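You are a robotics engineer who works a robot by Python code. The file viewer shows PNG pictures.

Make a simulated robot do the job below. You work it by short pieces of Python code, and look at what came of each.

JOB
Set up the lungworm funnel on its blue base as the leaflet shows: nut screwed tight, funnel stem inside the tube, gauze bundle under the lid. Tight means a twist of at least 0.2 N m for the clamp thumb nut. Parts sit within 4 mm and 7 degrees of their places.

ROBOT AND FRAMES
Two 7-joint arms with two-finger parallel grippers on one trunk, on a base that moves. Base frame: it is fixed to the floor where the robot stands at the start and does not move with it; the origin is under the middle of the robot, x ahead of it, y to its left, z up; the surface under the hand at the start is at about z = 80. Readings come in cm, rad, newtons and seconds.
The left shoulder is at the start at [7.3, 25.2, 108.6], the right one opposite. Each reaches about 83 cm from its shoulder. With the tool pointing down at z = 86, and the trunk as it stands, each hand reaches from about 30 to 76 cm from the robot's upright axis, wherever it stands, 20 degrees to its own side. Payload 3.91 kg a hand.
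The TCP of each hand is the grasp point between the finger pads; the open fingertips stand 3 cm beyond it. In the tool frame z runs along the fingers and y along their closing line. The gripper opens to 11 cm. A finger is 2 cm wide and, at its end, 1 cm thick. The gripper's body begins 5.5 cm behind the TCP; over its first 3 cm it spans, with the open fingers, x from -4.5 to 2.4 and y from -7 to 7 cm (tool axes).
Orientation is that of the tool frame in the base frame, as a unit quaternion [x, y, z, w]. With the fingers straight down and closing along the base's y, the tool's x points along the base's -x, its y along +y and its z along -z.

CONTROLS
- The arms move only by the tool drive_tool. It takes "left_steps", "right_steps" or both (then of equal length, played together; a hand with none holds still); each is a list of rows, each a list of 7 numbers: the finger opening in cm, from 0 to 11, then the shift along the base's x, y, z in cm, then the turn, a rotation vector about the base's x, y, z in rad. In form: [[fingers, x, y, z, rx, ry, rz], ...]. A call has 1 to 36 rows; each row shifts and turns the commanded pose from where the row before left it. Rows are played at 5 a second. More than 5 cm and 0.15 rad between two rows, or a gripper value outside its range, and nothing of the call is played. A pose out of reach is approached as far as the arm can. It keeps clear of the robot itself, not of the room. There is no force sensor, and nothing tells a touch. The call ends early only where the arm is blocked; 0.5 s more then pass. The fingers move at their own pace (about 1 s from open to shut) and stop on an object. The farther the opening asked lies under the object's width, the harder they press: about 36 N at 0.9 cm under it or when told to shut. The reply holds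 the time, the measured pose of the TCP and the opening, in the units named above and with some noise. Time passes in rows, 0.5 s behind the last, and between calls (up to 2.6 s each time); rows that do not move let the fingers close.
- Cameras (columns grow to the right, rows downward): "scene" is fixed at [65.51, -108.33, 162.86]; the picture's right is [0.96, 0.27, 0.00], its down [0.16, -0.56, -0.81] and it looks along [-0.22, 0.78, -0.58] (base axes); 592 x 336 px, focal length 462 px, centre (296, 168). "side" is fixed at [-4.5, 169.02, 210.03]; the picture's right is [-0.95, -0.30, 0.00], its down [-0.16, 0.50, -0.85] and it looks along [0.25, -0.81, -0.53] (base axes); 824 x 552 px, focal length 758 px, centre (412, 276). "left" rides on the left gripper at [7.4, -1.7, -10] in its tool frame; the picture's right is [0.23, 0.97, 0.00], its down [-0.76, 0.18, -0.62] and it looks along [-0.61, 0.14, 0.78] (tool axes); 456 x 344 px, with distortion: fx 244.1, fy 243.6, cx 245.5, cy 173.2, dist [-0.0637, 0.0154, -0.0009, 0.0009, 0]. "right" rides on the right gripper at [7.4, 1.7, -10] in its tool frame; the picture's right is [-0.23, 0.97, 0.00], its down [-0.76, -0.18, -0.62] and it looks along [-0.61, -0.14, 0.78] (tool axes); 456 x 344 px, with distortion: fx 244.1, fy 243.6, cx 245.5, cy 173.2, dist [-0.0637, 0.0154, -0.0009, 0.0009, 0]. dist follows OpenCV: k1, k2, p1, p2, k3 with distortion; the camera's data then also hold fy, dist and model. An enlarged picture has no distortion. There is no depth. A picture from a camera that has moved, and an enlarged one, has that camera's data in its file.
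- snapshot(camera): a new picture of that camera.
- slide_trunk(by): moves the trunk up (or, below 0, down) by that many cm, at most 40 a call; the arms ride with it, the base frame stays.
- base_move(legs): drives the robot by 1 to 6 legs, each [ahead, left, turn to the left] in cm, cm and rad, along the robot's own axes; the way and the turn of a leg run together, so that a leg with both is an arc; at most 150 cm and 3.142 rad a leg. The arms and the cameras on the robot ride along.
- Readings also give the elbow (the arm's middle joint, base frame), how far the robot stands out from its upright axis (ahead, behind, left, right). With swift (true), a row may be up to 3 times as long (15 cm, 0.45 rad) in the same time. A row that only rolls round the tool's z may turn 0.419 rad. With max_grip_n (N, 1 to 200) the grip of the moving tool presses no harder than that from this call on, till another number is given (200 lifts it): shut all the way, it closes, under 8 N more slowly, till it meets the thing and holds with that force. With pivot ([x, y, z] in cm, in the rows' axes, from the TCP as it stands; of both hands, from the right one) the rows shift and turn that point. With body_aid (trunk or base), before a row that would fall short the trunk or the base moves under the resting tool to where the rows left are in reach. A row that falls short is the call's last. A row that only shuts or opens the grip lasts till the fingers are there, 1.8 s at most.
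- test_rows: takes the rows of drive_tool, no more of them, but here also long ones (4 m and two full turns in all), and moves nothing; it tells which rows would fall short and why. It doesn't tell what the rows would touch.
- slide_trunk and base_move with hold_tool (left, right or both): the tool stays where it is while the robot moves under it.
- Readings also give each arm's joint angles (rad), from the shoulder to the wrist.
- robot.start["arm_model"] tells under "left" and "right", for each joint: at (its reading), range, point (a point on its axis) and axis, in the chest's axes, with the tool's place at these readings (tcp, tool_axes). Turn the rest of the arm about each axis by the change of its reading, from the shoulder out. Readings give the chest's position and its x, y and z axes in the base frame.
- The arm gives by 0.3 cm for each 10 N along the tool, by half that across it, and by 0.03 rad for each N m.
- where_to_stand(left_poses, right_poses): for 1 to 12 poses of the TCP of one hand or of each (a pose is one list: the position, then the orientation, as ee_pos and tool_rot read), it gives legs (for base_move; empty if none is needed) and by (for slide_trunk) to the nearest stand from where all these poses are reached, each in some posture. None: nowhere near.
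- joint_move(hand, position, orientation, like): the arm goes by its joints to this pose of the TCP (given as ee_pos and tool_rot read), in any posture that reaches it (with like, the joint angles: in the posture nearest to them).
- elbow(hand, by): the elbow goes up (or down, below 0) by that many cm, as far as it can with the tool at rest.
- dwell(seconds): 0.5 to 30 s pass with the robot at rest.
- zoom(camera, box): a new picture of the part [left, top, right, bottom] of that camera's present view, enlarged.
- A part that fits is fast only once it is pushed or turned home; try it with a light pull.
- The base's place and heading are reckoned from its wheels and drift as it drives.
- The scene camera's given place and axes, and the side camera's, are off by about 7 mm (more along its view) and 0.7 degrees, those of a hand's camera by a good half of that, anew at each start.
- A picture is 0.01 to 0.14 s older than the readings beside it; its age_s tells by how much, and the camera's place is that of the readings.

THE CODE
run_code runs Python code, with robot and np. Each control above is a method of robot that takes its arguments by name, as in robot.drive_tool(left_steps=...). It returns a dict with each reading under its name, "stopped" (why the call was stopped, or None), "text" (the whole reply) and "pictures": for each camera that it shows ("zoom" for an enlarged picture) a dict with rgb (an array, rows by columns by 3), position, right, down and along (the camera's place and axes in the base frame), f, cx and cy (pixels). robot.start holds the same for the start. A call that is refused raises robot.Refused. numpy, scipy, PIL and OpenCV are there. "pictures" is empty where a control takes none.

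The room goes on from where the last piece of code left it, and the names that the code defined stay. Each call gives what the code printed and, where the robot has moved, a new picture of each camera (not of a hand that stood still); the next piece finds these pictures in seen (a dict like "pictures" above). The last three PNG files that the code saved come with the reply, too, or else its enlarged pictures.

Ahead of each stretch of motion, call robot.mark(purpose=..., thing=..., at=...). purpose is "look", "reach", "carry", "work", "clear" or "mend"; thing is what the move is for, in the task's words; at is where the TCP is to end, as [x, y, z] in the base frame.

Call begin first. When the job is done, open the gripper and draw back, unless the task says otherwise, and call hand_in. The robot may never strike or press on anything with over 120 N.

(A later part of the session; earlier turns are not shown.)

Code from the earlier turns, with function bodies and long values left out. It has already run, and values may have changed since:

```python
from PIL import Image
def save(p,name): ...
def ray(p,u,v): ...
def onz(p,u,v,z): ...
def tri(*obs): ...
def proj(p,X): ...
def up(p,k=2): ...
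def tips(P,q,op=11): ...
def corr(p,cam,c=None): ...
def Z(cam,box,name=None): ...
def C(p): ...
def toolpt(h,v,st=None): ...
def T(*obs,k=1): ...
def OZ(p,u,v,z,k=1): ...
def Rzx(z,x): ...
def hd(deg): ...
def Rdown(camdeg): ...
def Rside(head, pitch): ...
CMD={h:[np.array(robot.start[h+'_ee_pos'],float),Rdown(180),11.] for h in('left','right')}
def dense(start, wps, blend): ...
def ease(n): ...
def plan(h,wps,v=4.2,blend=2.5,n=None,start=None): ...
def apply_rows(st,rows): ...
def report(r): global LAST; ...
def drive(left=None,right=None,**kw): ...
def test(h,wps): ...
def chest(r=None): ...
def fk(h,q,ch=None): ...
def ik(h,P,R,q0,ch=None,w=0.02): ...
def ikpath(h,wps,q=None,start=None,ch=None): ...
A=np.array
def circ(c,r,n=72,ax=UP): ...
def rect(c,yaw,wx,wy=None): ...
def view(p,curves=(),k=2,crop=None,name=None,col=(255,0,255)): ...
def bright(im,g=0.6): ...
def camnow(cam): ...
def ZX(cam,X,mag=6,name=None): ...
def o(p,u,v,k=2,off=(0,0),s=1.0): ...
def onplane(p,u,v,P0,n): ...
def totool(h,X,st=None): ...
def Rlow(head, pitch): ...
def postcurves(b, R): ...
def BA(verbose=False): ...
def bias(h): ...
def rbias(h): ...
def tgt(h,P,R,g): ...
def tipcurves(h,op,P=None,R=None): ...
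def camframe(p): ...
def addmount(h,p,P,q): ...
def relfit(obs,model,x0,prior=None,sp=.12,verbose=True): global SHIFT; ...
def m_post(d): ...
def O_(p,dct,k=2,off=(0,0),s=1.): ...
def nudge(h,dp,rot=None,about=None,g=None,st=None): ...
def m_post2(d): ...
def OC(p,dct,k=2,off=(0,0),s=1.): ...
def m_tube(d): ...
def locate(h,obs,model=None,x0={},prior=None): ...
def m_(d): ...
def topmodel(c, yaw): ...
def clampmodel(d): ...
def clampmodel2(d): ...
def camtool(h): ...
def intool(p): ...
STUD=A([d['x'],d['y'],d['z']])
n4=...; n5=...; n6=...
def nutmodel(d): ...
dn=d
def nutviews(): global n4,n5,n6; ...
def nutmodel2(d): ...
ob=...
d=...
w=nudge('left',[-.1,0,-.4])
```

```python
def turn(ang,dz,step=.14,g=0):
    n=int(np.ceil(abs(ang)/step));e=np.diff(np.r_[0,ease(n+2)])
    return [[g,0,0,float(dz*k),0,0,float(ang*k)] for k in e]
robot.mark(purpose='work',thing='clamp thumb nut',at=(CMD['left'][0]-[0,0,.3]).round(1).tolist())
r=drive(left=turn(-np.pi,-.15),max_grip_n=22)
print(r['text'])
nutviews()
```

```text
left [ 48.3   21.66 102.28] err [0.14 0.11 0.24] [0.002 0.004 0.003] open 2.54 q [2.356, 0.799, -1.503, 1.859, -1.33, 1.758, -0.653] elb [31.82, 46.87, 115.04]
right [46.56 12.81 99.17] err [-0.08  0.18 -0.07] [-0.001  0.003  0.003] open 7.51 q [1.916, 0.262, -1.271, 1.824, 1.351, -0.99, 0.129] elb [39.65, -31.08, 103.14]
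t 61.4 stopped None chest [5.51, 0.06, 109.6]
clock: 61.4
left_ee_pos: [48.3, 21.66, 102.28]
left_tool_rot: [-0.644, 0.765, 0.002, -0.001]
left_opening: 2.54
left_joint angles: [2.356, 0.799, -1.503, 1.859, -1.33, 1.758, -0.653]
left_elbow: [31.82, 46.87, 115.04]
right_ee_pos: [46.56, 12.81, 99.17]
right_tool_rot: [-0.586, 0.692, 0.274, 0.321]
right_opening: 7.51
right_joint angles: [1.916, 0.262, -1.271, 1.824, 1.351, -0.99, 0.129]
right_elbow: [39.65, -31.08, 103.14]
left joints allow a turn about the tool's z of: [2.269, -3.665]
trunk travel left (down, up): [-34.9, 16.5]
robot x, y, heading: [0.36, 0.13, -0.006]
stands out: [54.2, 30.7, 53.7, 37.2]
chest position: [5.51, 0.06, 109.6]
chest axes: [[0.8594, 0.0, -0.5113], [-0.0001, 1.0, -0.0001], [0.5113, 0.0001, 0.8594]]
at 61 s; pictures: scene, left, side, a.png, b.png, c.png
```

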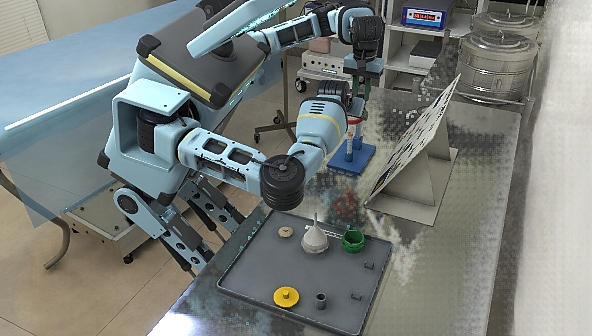

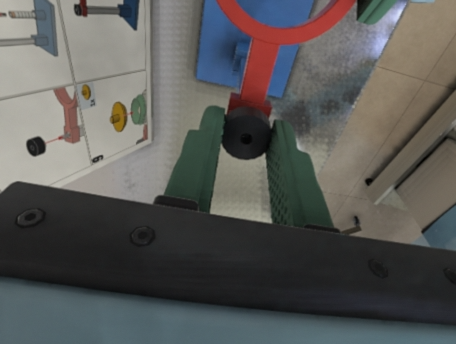

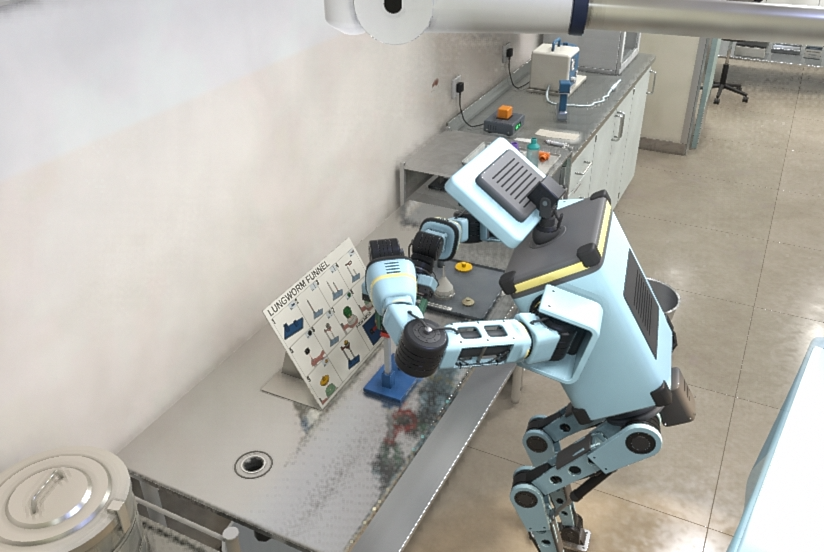

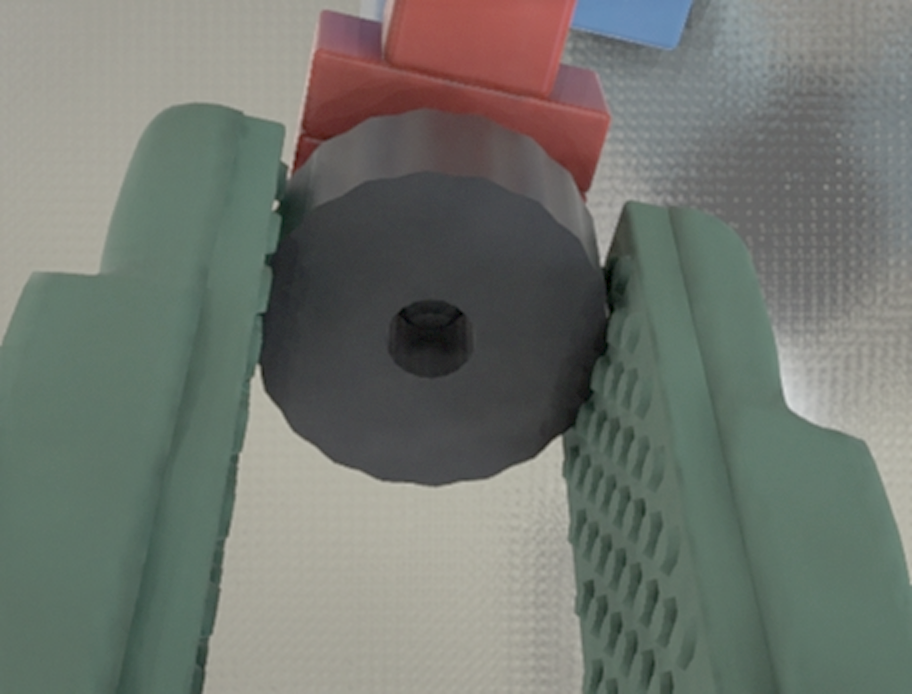

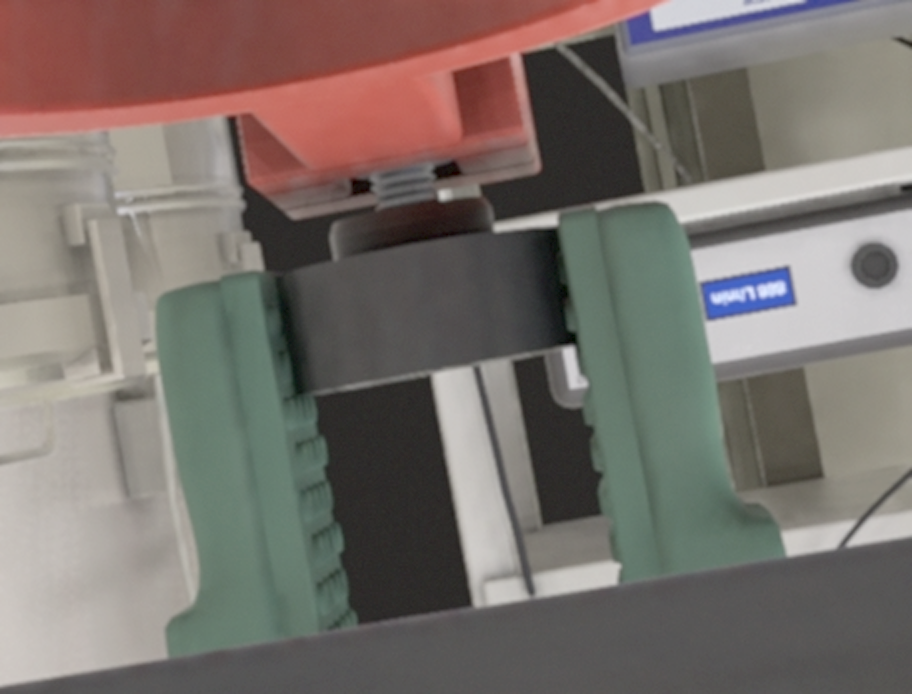

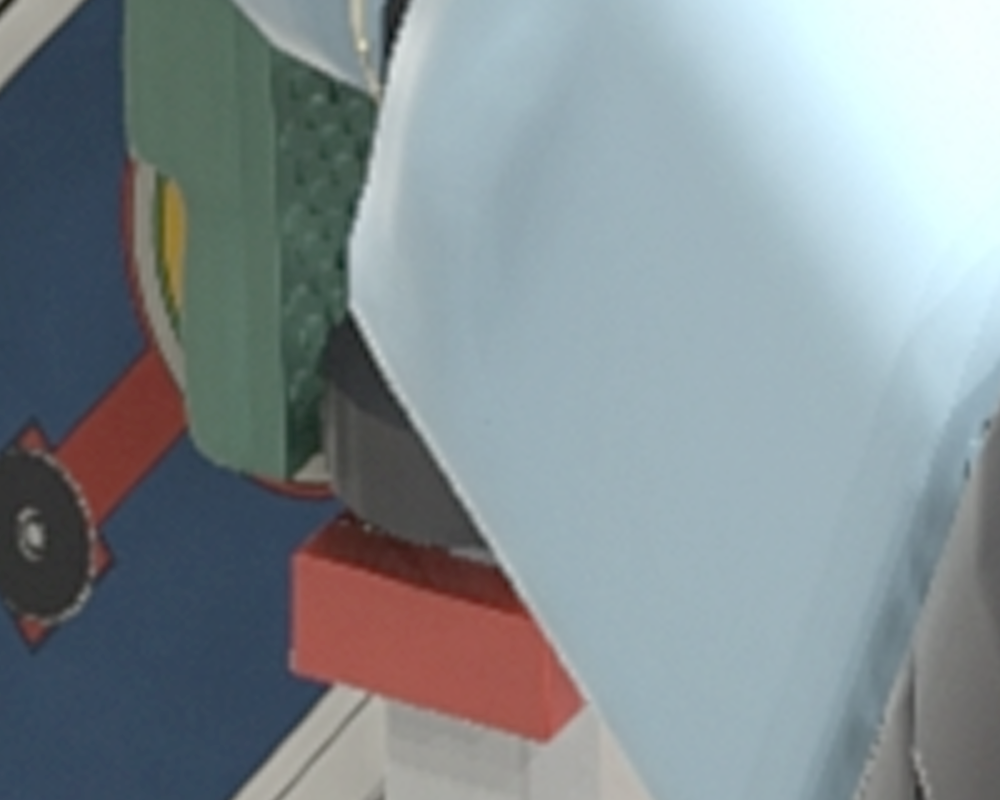

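```python
HIST=[(CMD['left'][1],n6,n4)]
def roll(ang,g,step=.3):
    n=int(np.ceil(abs(ang)/step));e=np.diff(np.r_[0,ease(n+2)]);ax=CMD['left'][1].apply([0,0,-1])
    return [[g,0,0,0]+list(map(float,ax*ang*k)) for k in e]
robot.mark(purpose='work',thing='clamp thumb nut',at=CMD['left'][0].round(1).tolist())
r=drive(left=roll(-2.1,0))
print([l for l in r['text'].split('\n') if 'allow' in l])
nutviews();HIST.append((CMD['left'][1],n6,n4))
```

```text
left [ 48.18  21.71 102.16] err [0.02 0.16 0.12] [-0.001 -0.002  0.006] open 2.54 q [2.255, 0.796, -1.372, 1.871, -1.379, 1.827, -2.73] elb [32.35, 47.07, 112.65]
right [46.58 12.79 99.18] err [-0.06  0.16 -0.06] [-0.002  0.005  0.004] open 7.51 q [1.918, 0.262, -1.271, 1.824, 1.351, -0.99, 0.129] elb [39.65, -31.08, 103.14]
t 63.7 stopped None chest [5.53, 0.05, 109.56]
["left joints allow a turn about the tool's z of: [0.175, -5.76]"]
at 64 s; pictures: scene, left, side, a.png, b.png, c.png
```

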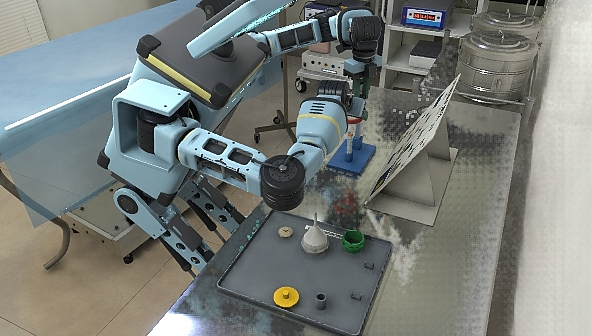

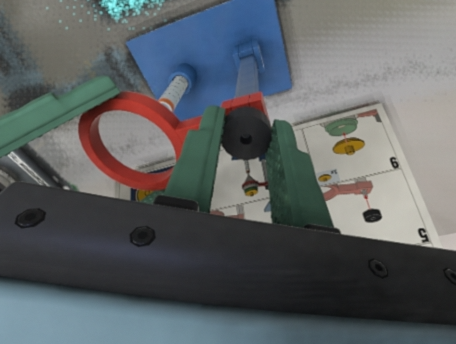

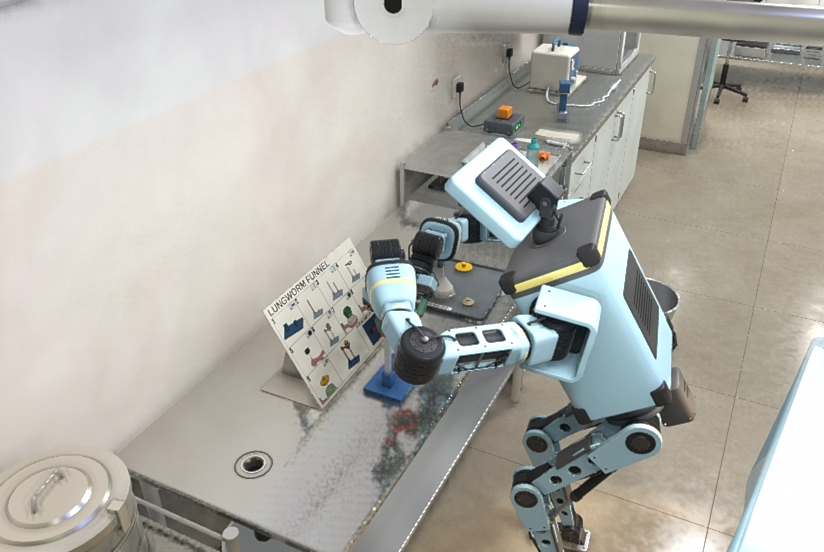

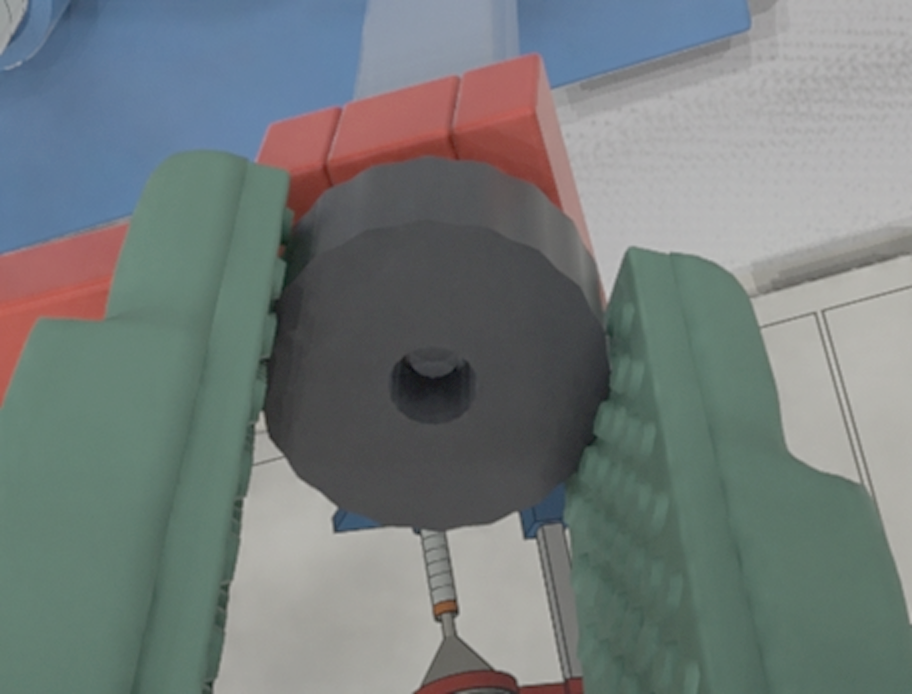

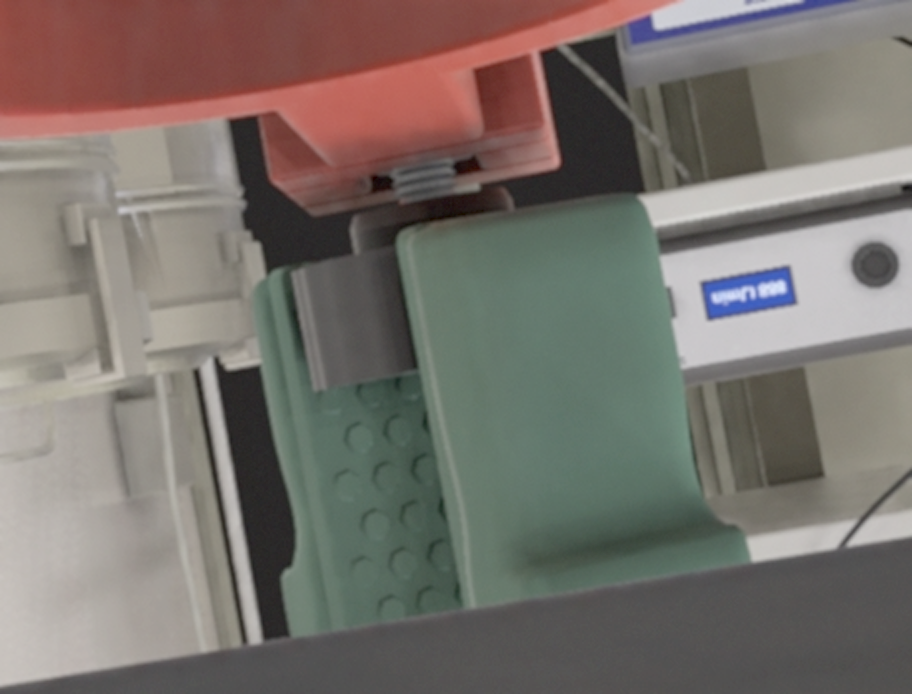

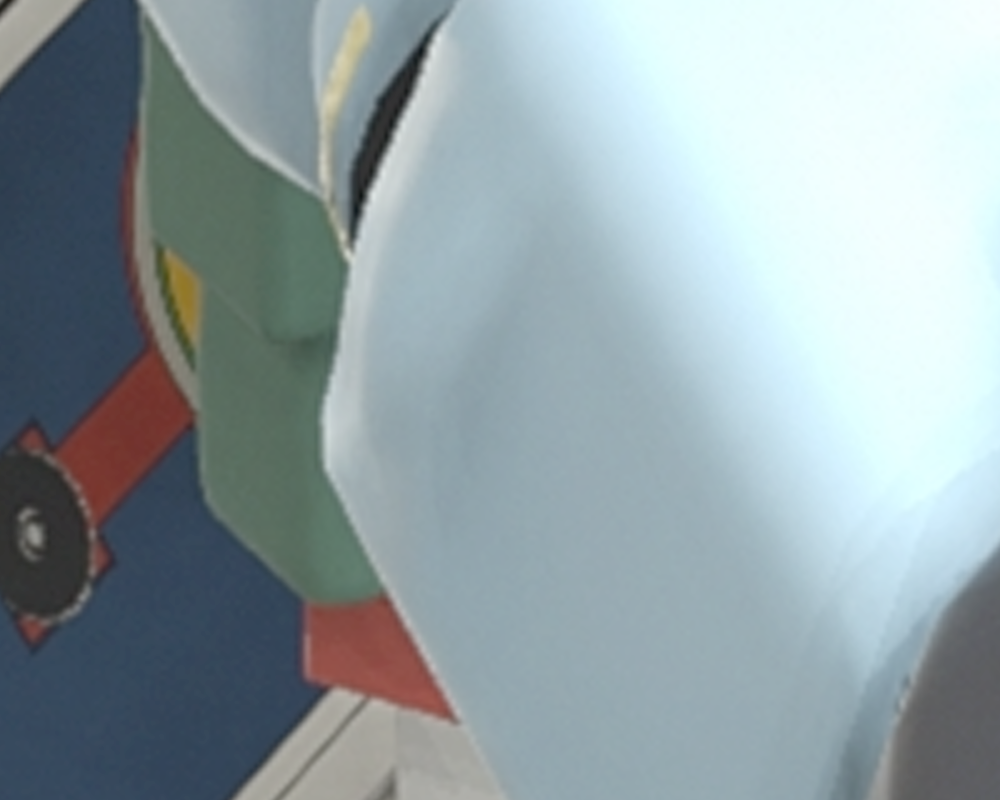

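```python
robot.mark(purpose='work',thing='clamp thumb nut',at=CMD['left'][0].round(1).tolist())
rows=[[3.7,0,0,0,0,0,0],[3.7,.08,0,0,0,0,0]]+roll(5.55,3.7,.4)
print(len(rows),robot.test_rows(left_steps=rows)['text'])
r=drive(left=rows)
nutviews();HIST.append((CMD['left'][1],n6,n4))
print([l for l in r['text'].split('\n') if 'allow' in l])
```

```text
18 every row is in reach
Traceback (most recent call last):
  File "code63", line 5, in <module>
    r=drive(left=rows)
  File "code12", line 61, in drive
    r=robot.drive_tool(**{h+'_steps':R_[h][i:i+m] for h in R_},**kw)
Refused: row 6 steps farther than a row can; nothing moved
at 64 s; pictures: scene, side
```

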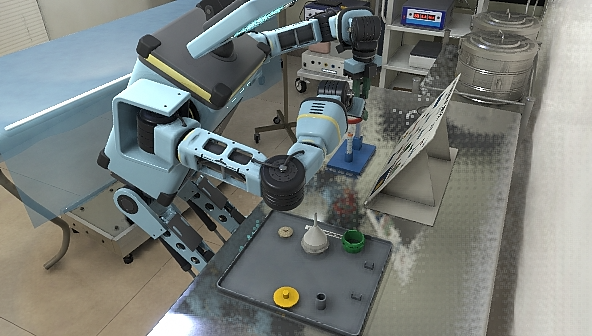

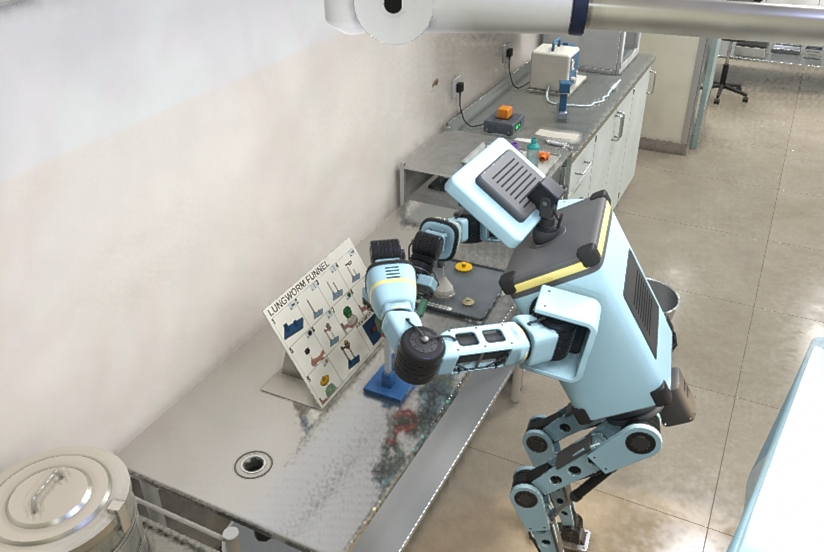

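```python
def roll(ang,g,step=.3):
    n=1
    while np.diff(np.r_[0,ease(n)]).max()*abs(ang)>step:n+=1
    e=np.diff(np.r_[0,ease(n)]);ax=CMD['left'][1].apply([0,0,-1])
    return [[g,0,0,0]+list(map(float,ax*ang*k)) for k in e]
robot.mark(purpose='work',thing='clamp thumb nut',at=CMD['left'][0].round(1).tolist())
rows=[[3.7,0,0,0,0,0,0],[3.7,.08,0,0,0,0,0]]+roll(5.55,3.7,.4)
r=drive(left=rows)
nutviews();HIST.append((CMD['left'][1],n6,n4))
print([l for l in r['text'].split('\n') if 'allow' in l])
```

```text
left [ 48.16  21.76 101.99] err [-0.08  0.21 -0.05] [-0.001 -0.004  0.006] open 3.66 q [2.585, 0.792, -1.794, 1.873, -1.225, 1.587, 2.758] elb [30.16, 47.06, 119.4]
right [46.61 12.79 99.16] err [-0.03  0.16 -0.08] [0.001 0.002 0.002] open 7.51 q [1.922, 0.26, -1.267, 1.826, 1.353, -0.993, 0.129] elb [39.65, -31.08, 103.14]
t 68.1 stopped None chest [5.59, -0.07, 109.29]
["left joints allow a turn about the tool's z of: [5.76, -0.349]"]
at 68 s; pictures: scene, left, side, a.png, b.png, c.png
```

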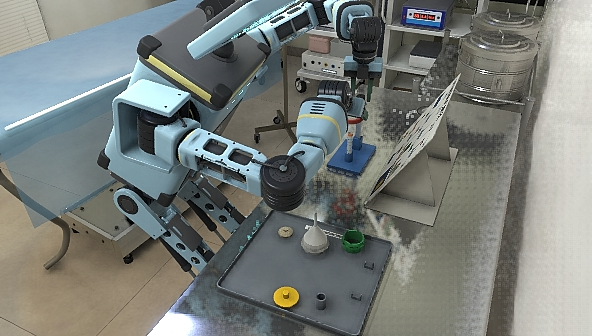

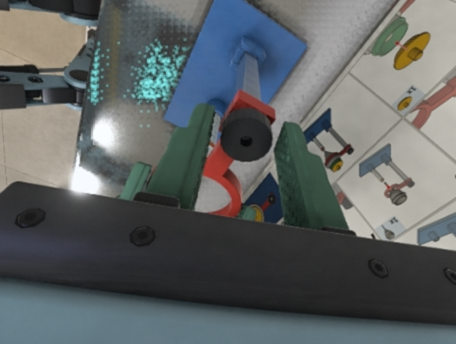

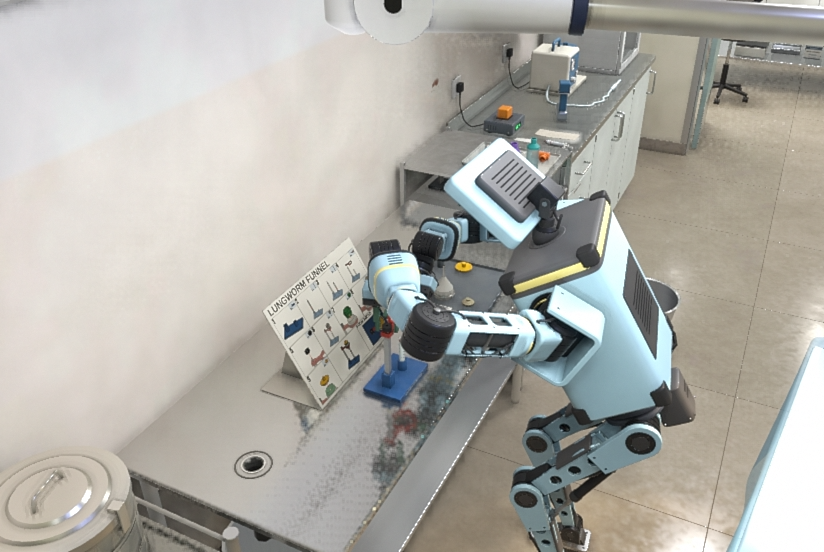

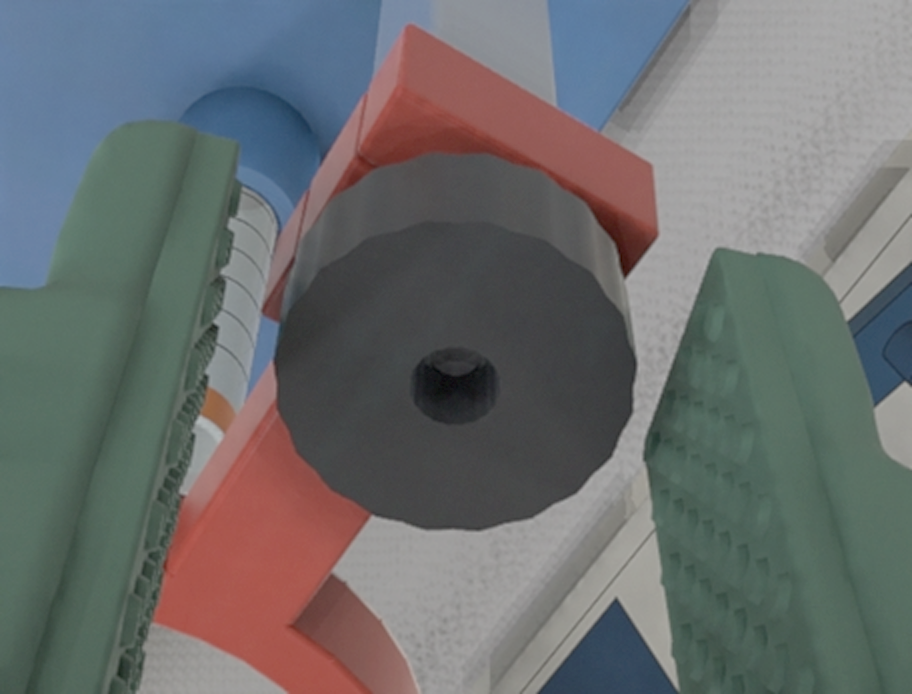

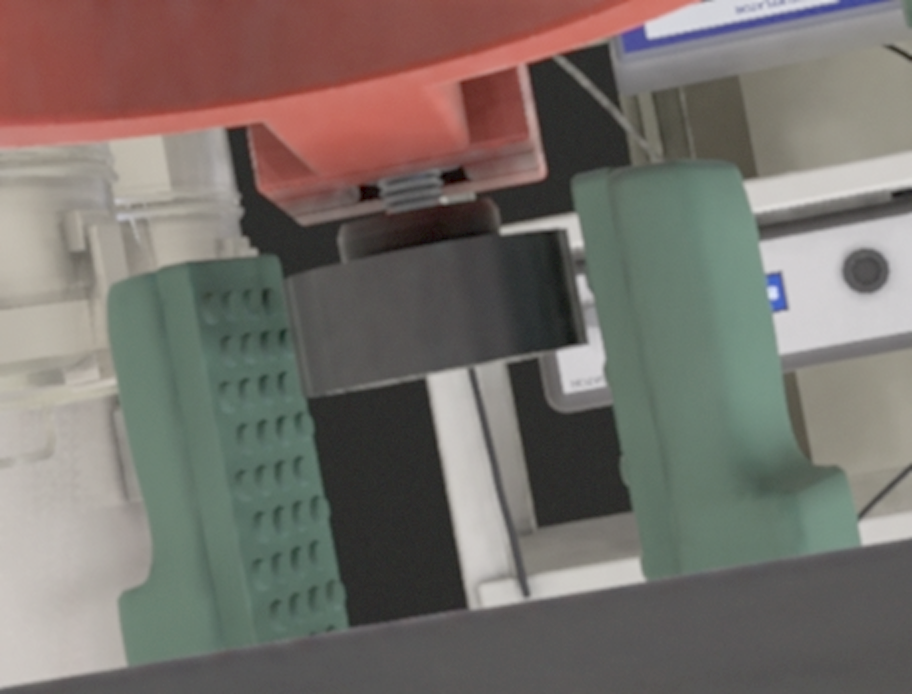

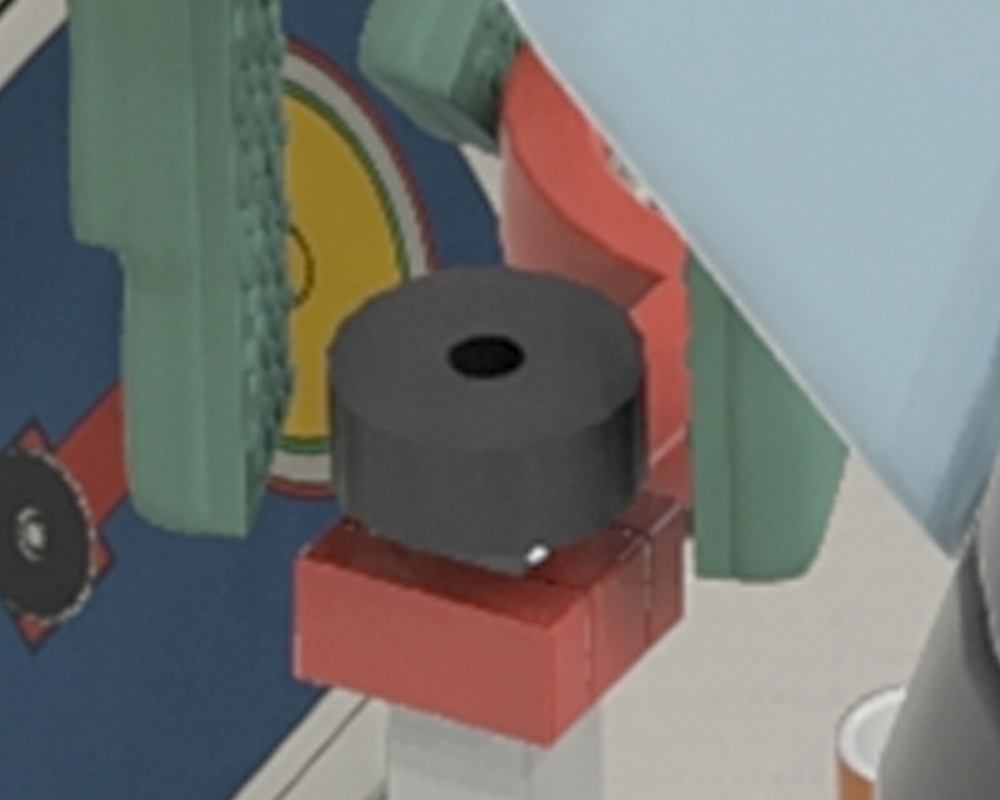

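```python
robot.mark(purpose='work',thing='clamp thumb nut',at=CMD['left'][0].round(1).tolist())
r=drive(left=[[3.7,0,0,.15,0,0,0],[0,0,0,0,0,0,0]])
g0=ZX('left',toolpt('left',[0,0,2.3]),5)
r=drive(left=roll(-5.55,0,.3))
g1=ZX('left',toolpt('left',[0,0,2.3]),5)
nutviews();HIST.append((CMD['left'][1],n6,n4))
Image.fromarray(np.hstack([bright(view(g0,k=1),.6),bright(view(g1,k=1),.6)])).save('c.png')
```

```text
left [ 48.29  21.73 102.2 ] err [0.05 0.18 0.01] [-0.006  0.002  0.001] open 2.6 q [2.583, 0.791, -1.792, 1.864, -1.218, 1.592, 2.745] elb [30.49, 46.69, 119.04]
right [46.61 12.8  99.15] err [-0.03  0.17 -0.09] [0.001 0.005 0.003] open 7.51 q [1.922, 0.26, -1.267, 1.826, 1.353, -0.993, 0.129] elb [40.03, -31.17, 102.88]
t 68.9 stopped None chest [5.6, -0.07, 109.29]
left [ 48.22  21.66 102.13] err [-0.02  0.11 -0.06] [-0.001 -0.002  0.006] open 2.57 q [2.272, 0.792, -1.381, 1.866, -1.372, 1.826, -2.733] elb [32.52, 46.84, 112.83]
right [46.72 12.76 99.28] err [0.08 0.13 0.04] [-0.001  0.003  0.003] open 7.51 q [1.927, 0.26, -1.265, 1.826, 1.354, -0.997, 0.131] elb [39.71, -30.74, 102.9]
t 73.8 stopped None chest [5.83, -0.0, 109.18]
at 74 s; pictures: scene, left, side, a.png, b.png, c.png
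```

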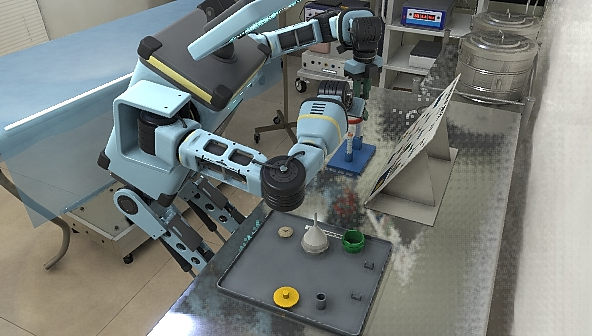

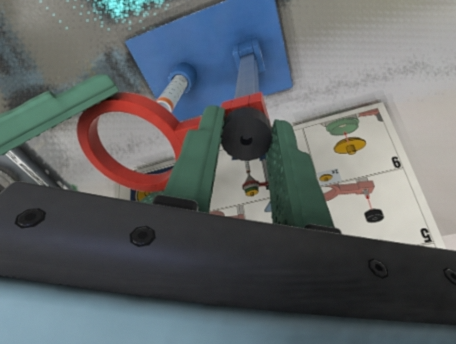

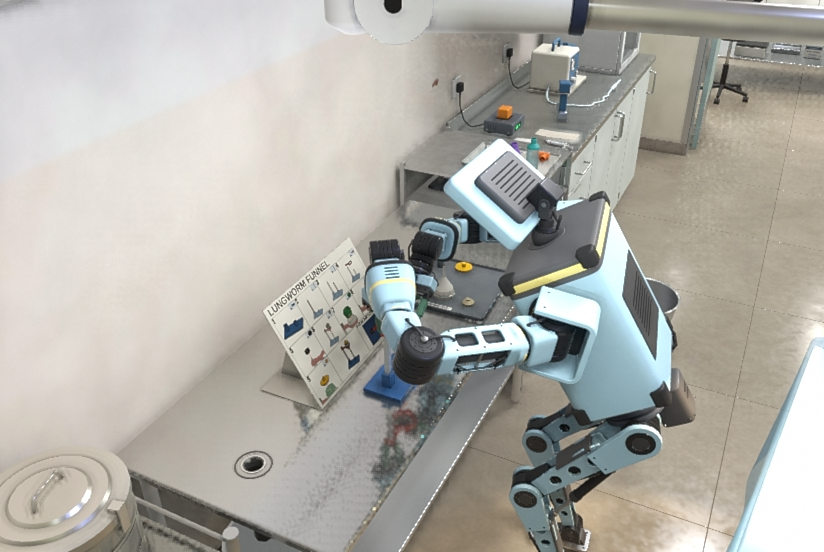

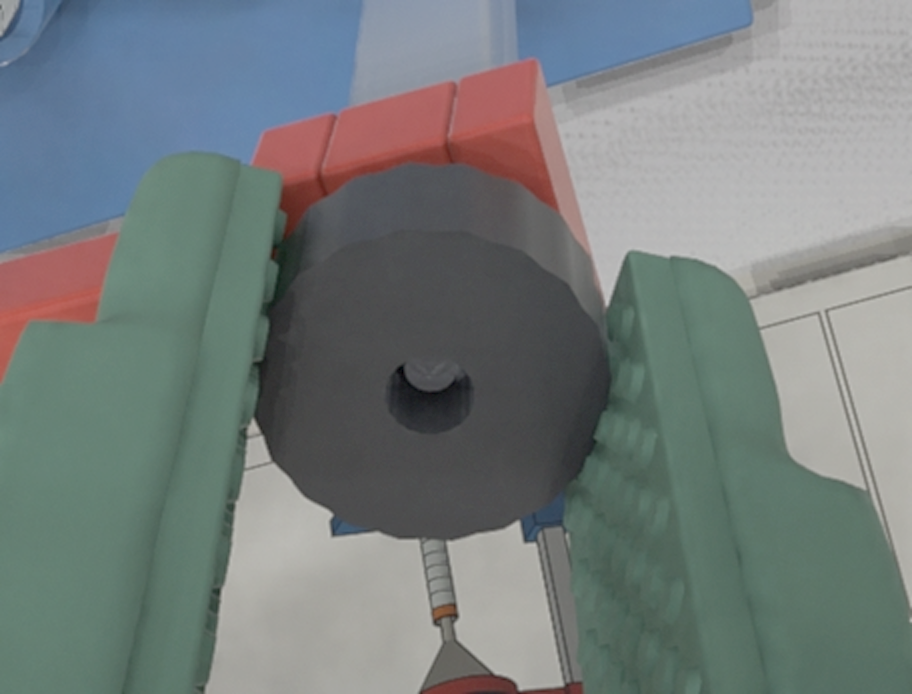

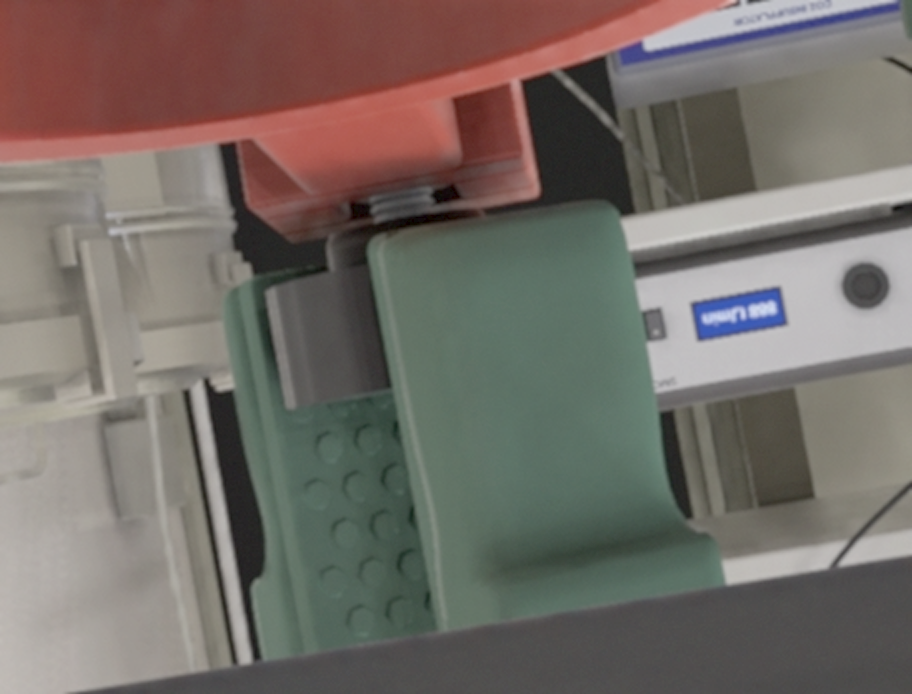

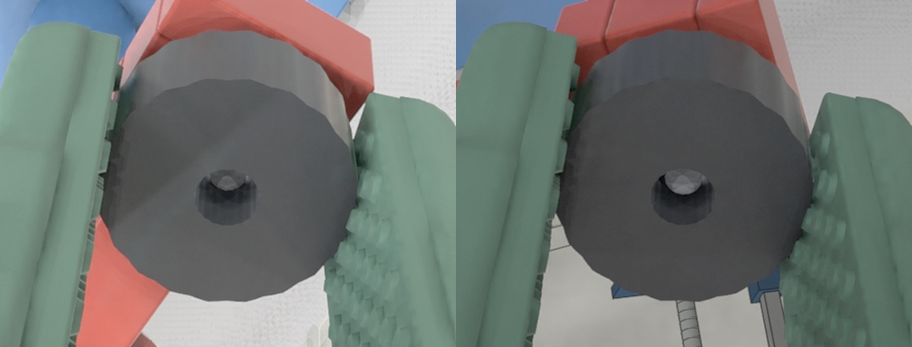

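```python
def stroke(ang=5.55,back=5.55,**kw):
    global g0,g1,r
    r=drive(left=[[3.7,0,0,0,0,0,0]]+roll(back,3.7,.4)+[[0,0,0,0,0,0,0]],**kw)
    g0=ZX('left',toolpt('left',[0,0,2.3]),5)
    r=drive(left=roll(-ang,0,.3))
    g1=ZX('left',toolpt('left',[0,0,2.3]),5)
    nutviews();HIST.append((CMD['left'][1],n6,n4))
    Image.fromarray(np.hstack([bright(view(g0,k=1),.6),bright(view(g1,k=1),.6)])).save('c.png')
robot.mark(purpose='work',thing='clamp thumb nut',at=CMD['left'][0].round(1).tolist())
stroke()
```

```text
left [ 48.17  21.64 102.12] err [-0.07  0.09 -0.07] [ 0.003 -0.003  0.001] open 2.57 q [2.602, 0.787, -1.801, 1.866, -1.215, 1.592, 2.747] elb [30.24, 46.69, 119.41]
right [46.7  12.74 99.29] err [0.06 0.11 0.05] [0.001 0.002 0.002] open 7.51 q [1.93, 0.26, -1.262, 1.826, 1.356, -0.998, 0.133] elb [39.71, -30.74, 102.9]
t 78.7 stopped None chest [5.78, 0.07, 108.98]
left [ 48.36  21.8  102.22] err [0.12 0.25 0.03] [-0.     0.004 -0.003] open 2.56 q [2.257, 0.791, -1.361, 1.861, -1.377, 1.838, -2.742] elb [32.33, 46.9, 112.18]
right [46.72 12.75 99.29] err [0.08 0.12 0.05] [-0.003  0.005  0.003] open 7.51 q [1.927, 0.26, -1.265, 1.826, 1.354, -0.995, 0.131] elb [39.8, -31.14, 103.07]
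t 84.0 stopped None chest [5.71, 0.06, 109.18]
at 84 s; pictures: scene, side, a.png, b.png, c.png
```

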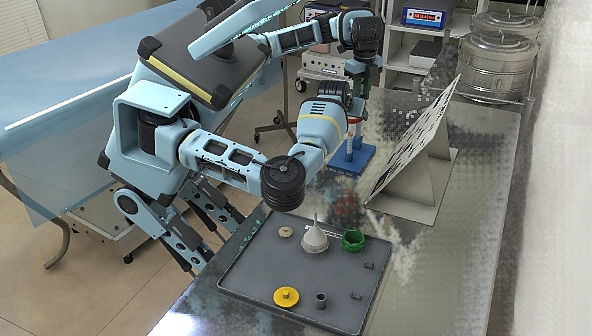

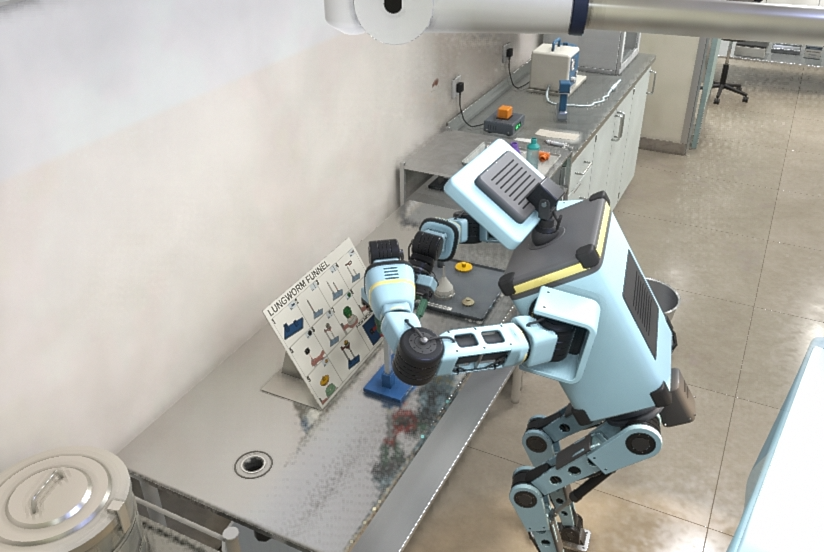

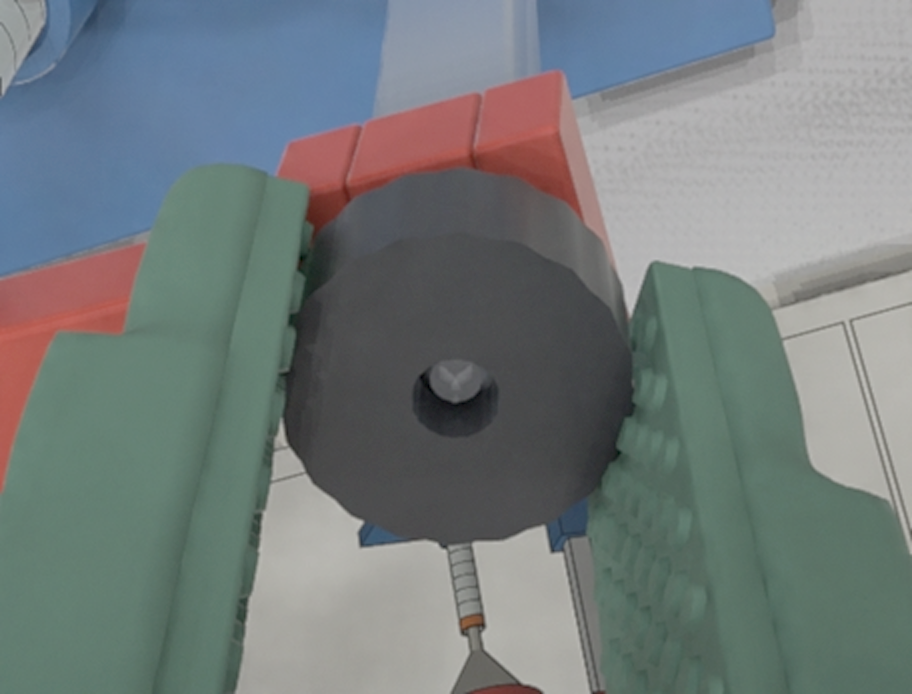

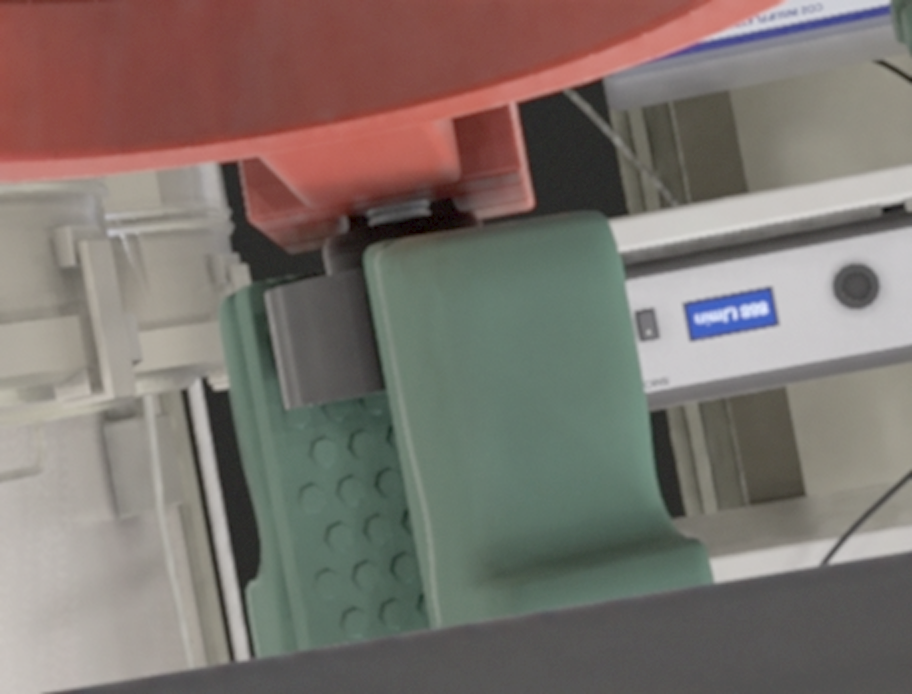

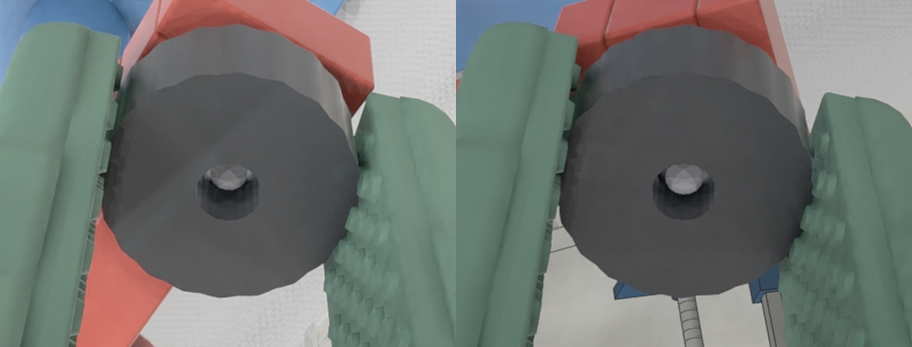

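```python
from scipy.ndimage import map_coordinates,gaussian_filter
def ribs(p,zt=2.0):
    q=intool(p);g=gaussian_filter(p['rgb'].astype(float).mean(2),.8)
    # centre from the outline itself, far arc only
    th=np.radians(np.arange(122,239,1.));rs=np.arange(1.1,1.62,.004);R_=[]
    for t in th:
        uv=proj(q,np.stack([rs*np.cos(t),rs*np.sin(t),np.full_like(rs,zt)],1));v=map_coordinates(g,[uv[:,1],uv[:,0]],order=1);R_.append(rs[np.argmax(np.abs(np.gradient(v)))])
    R_=A(R_);best=None
    for n in (16,18,20):
        M=np.stack([np.ones_like(th),np.cos(th),np.sin(th),np.cos(n*th),np.sin(n*th)],1);w=np.ones_like(th)
        for _ in range(6):
            c=np.linalg.lstsq(M*w[:,None],R_*w,rcond=None)[0];e=R_-M@c;w=1/np.sqrt(1+(e/.01)**2)
        if best is None or np.median(abs(e))<best[0]:best=(np.median(abs(e)),n,np.hypot(c[3],c[4]),np.degrees(np.arctan2(c[4],c[3]))/n)
    return np.round(best,3)
print(ribs(g0),ribs(g1))
robot.mark(purpose='work',thing='clamp thumb nut',at=CMD['left'][0].round(1).tolist())
r=drive(left=[[3.7,0,0,0,0,0,0]]+roll(5.55,3.7,.4)+[[0,0,0,0,0,0,0]])
g0=ZX('left',toolpt('left',[0,0,2.3]),5);b0=ribs(g0);print('ribs',b0);turned=0
for i in range(4):
    r=drive(left=([[0,0,0,-.12,0,0,0]] if i==0 else [])+roll(-1.38,0,.3));turned+=1.38
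    g1=ZX('left',toolpt('left',[0,0,2.3]),5);b1_=ribs(g1);lag=rbias('left').as_rotvec()[2];print('turned',turned,'ribs',b1_,'lag',round(lag,4))
    if abs(b1_[3]-b0[3])>1.5 or lag>.012 or r['stopped']:break
nutviews();HIST.append((CMD['left'][1],n6,n4))
Image.fromarray(np.hstack([bright(view(g0,k=1),.6),bright(view(g1,k=1),.6)])).save('c.png')
```

```text
[ 2.000e-03  2.000e+01  1.300e-02 -8.999e+00] [1.000e-02 1.800e+01 9.000e-03 3.886e+00]
left [ 48.2   21.71 102.17] err [-0.04  0.16 -0.02] [ 0.    -0.006  0.001] open 2.55 q [2.599, 0.789, -1.799, 1.866, -1.215, 1.592, 2.749] elb [30.24, 47.14, 119.5]
right [46.7  12.73 99.3 ] err [0.06 0.1  0.06] [0.    0.004 0.004] open 7.51 q [1.927, 0.26, -1.265, 1.826, 1.354, -0.997, 0.131] elb [39.8, -31.14, 103.07]
t 89.8 stopped None chest [5.69, 0.04, 109.16]
ribs [3.000e-03 1.800e+01 1.200e-02 1.426e+00]
left [ 48.18  21.7  102.14] err [-0.06  0.15  0.07] [ 0.006  0.003 -0.001] open 2.55 q [2.485, 0.796, -1.655, 1.862, -1.269, 1.679, 1.393] elb [31.33, 46.8, 117.02]
right [46.68 12.76 99.31] err [0.04 0.13 0.07] [-0.002  0.005  0.004] open 7.51 q [1.927, 0.26, -1.265, 1.826, 1.354, -0.997, 0.131] elb [40.07, -31.04, 103.16]
t 92.0 stopped None chest [5.67, 0.06, 109.14]
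turned 1.38 ribs [ 2.100e-02  1.600e+01  1.300e-02 -3.465e+00] lag -0.0013
at 92 s; pictures: scene, left, side, a.png, b.png, c.png
```

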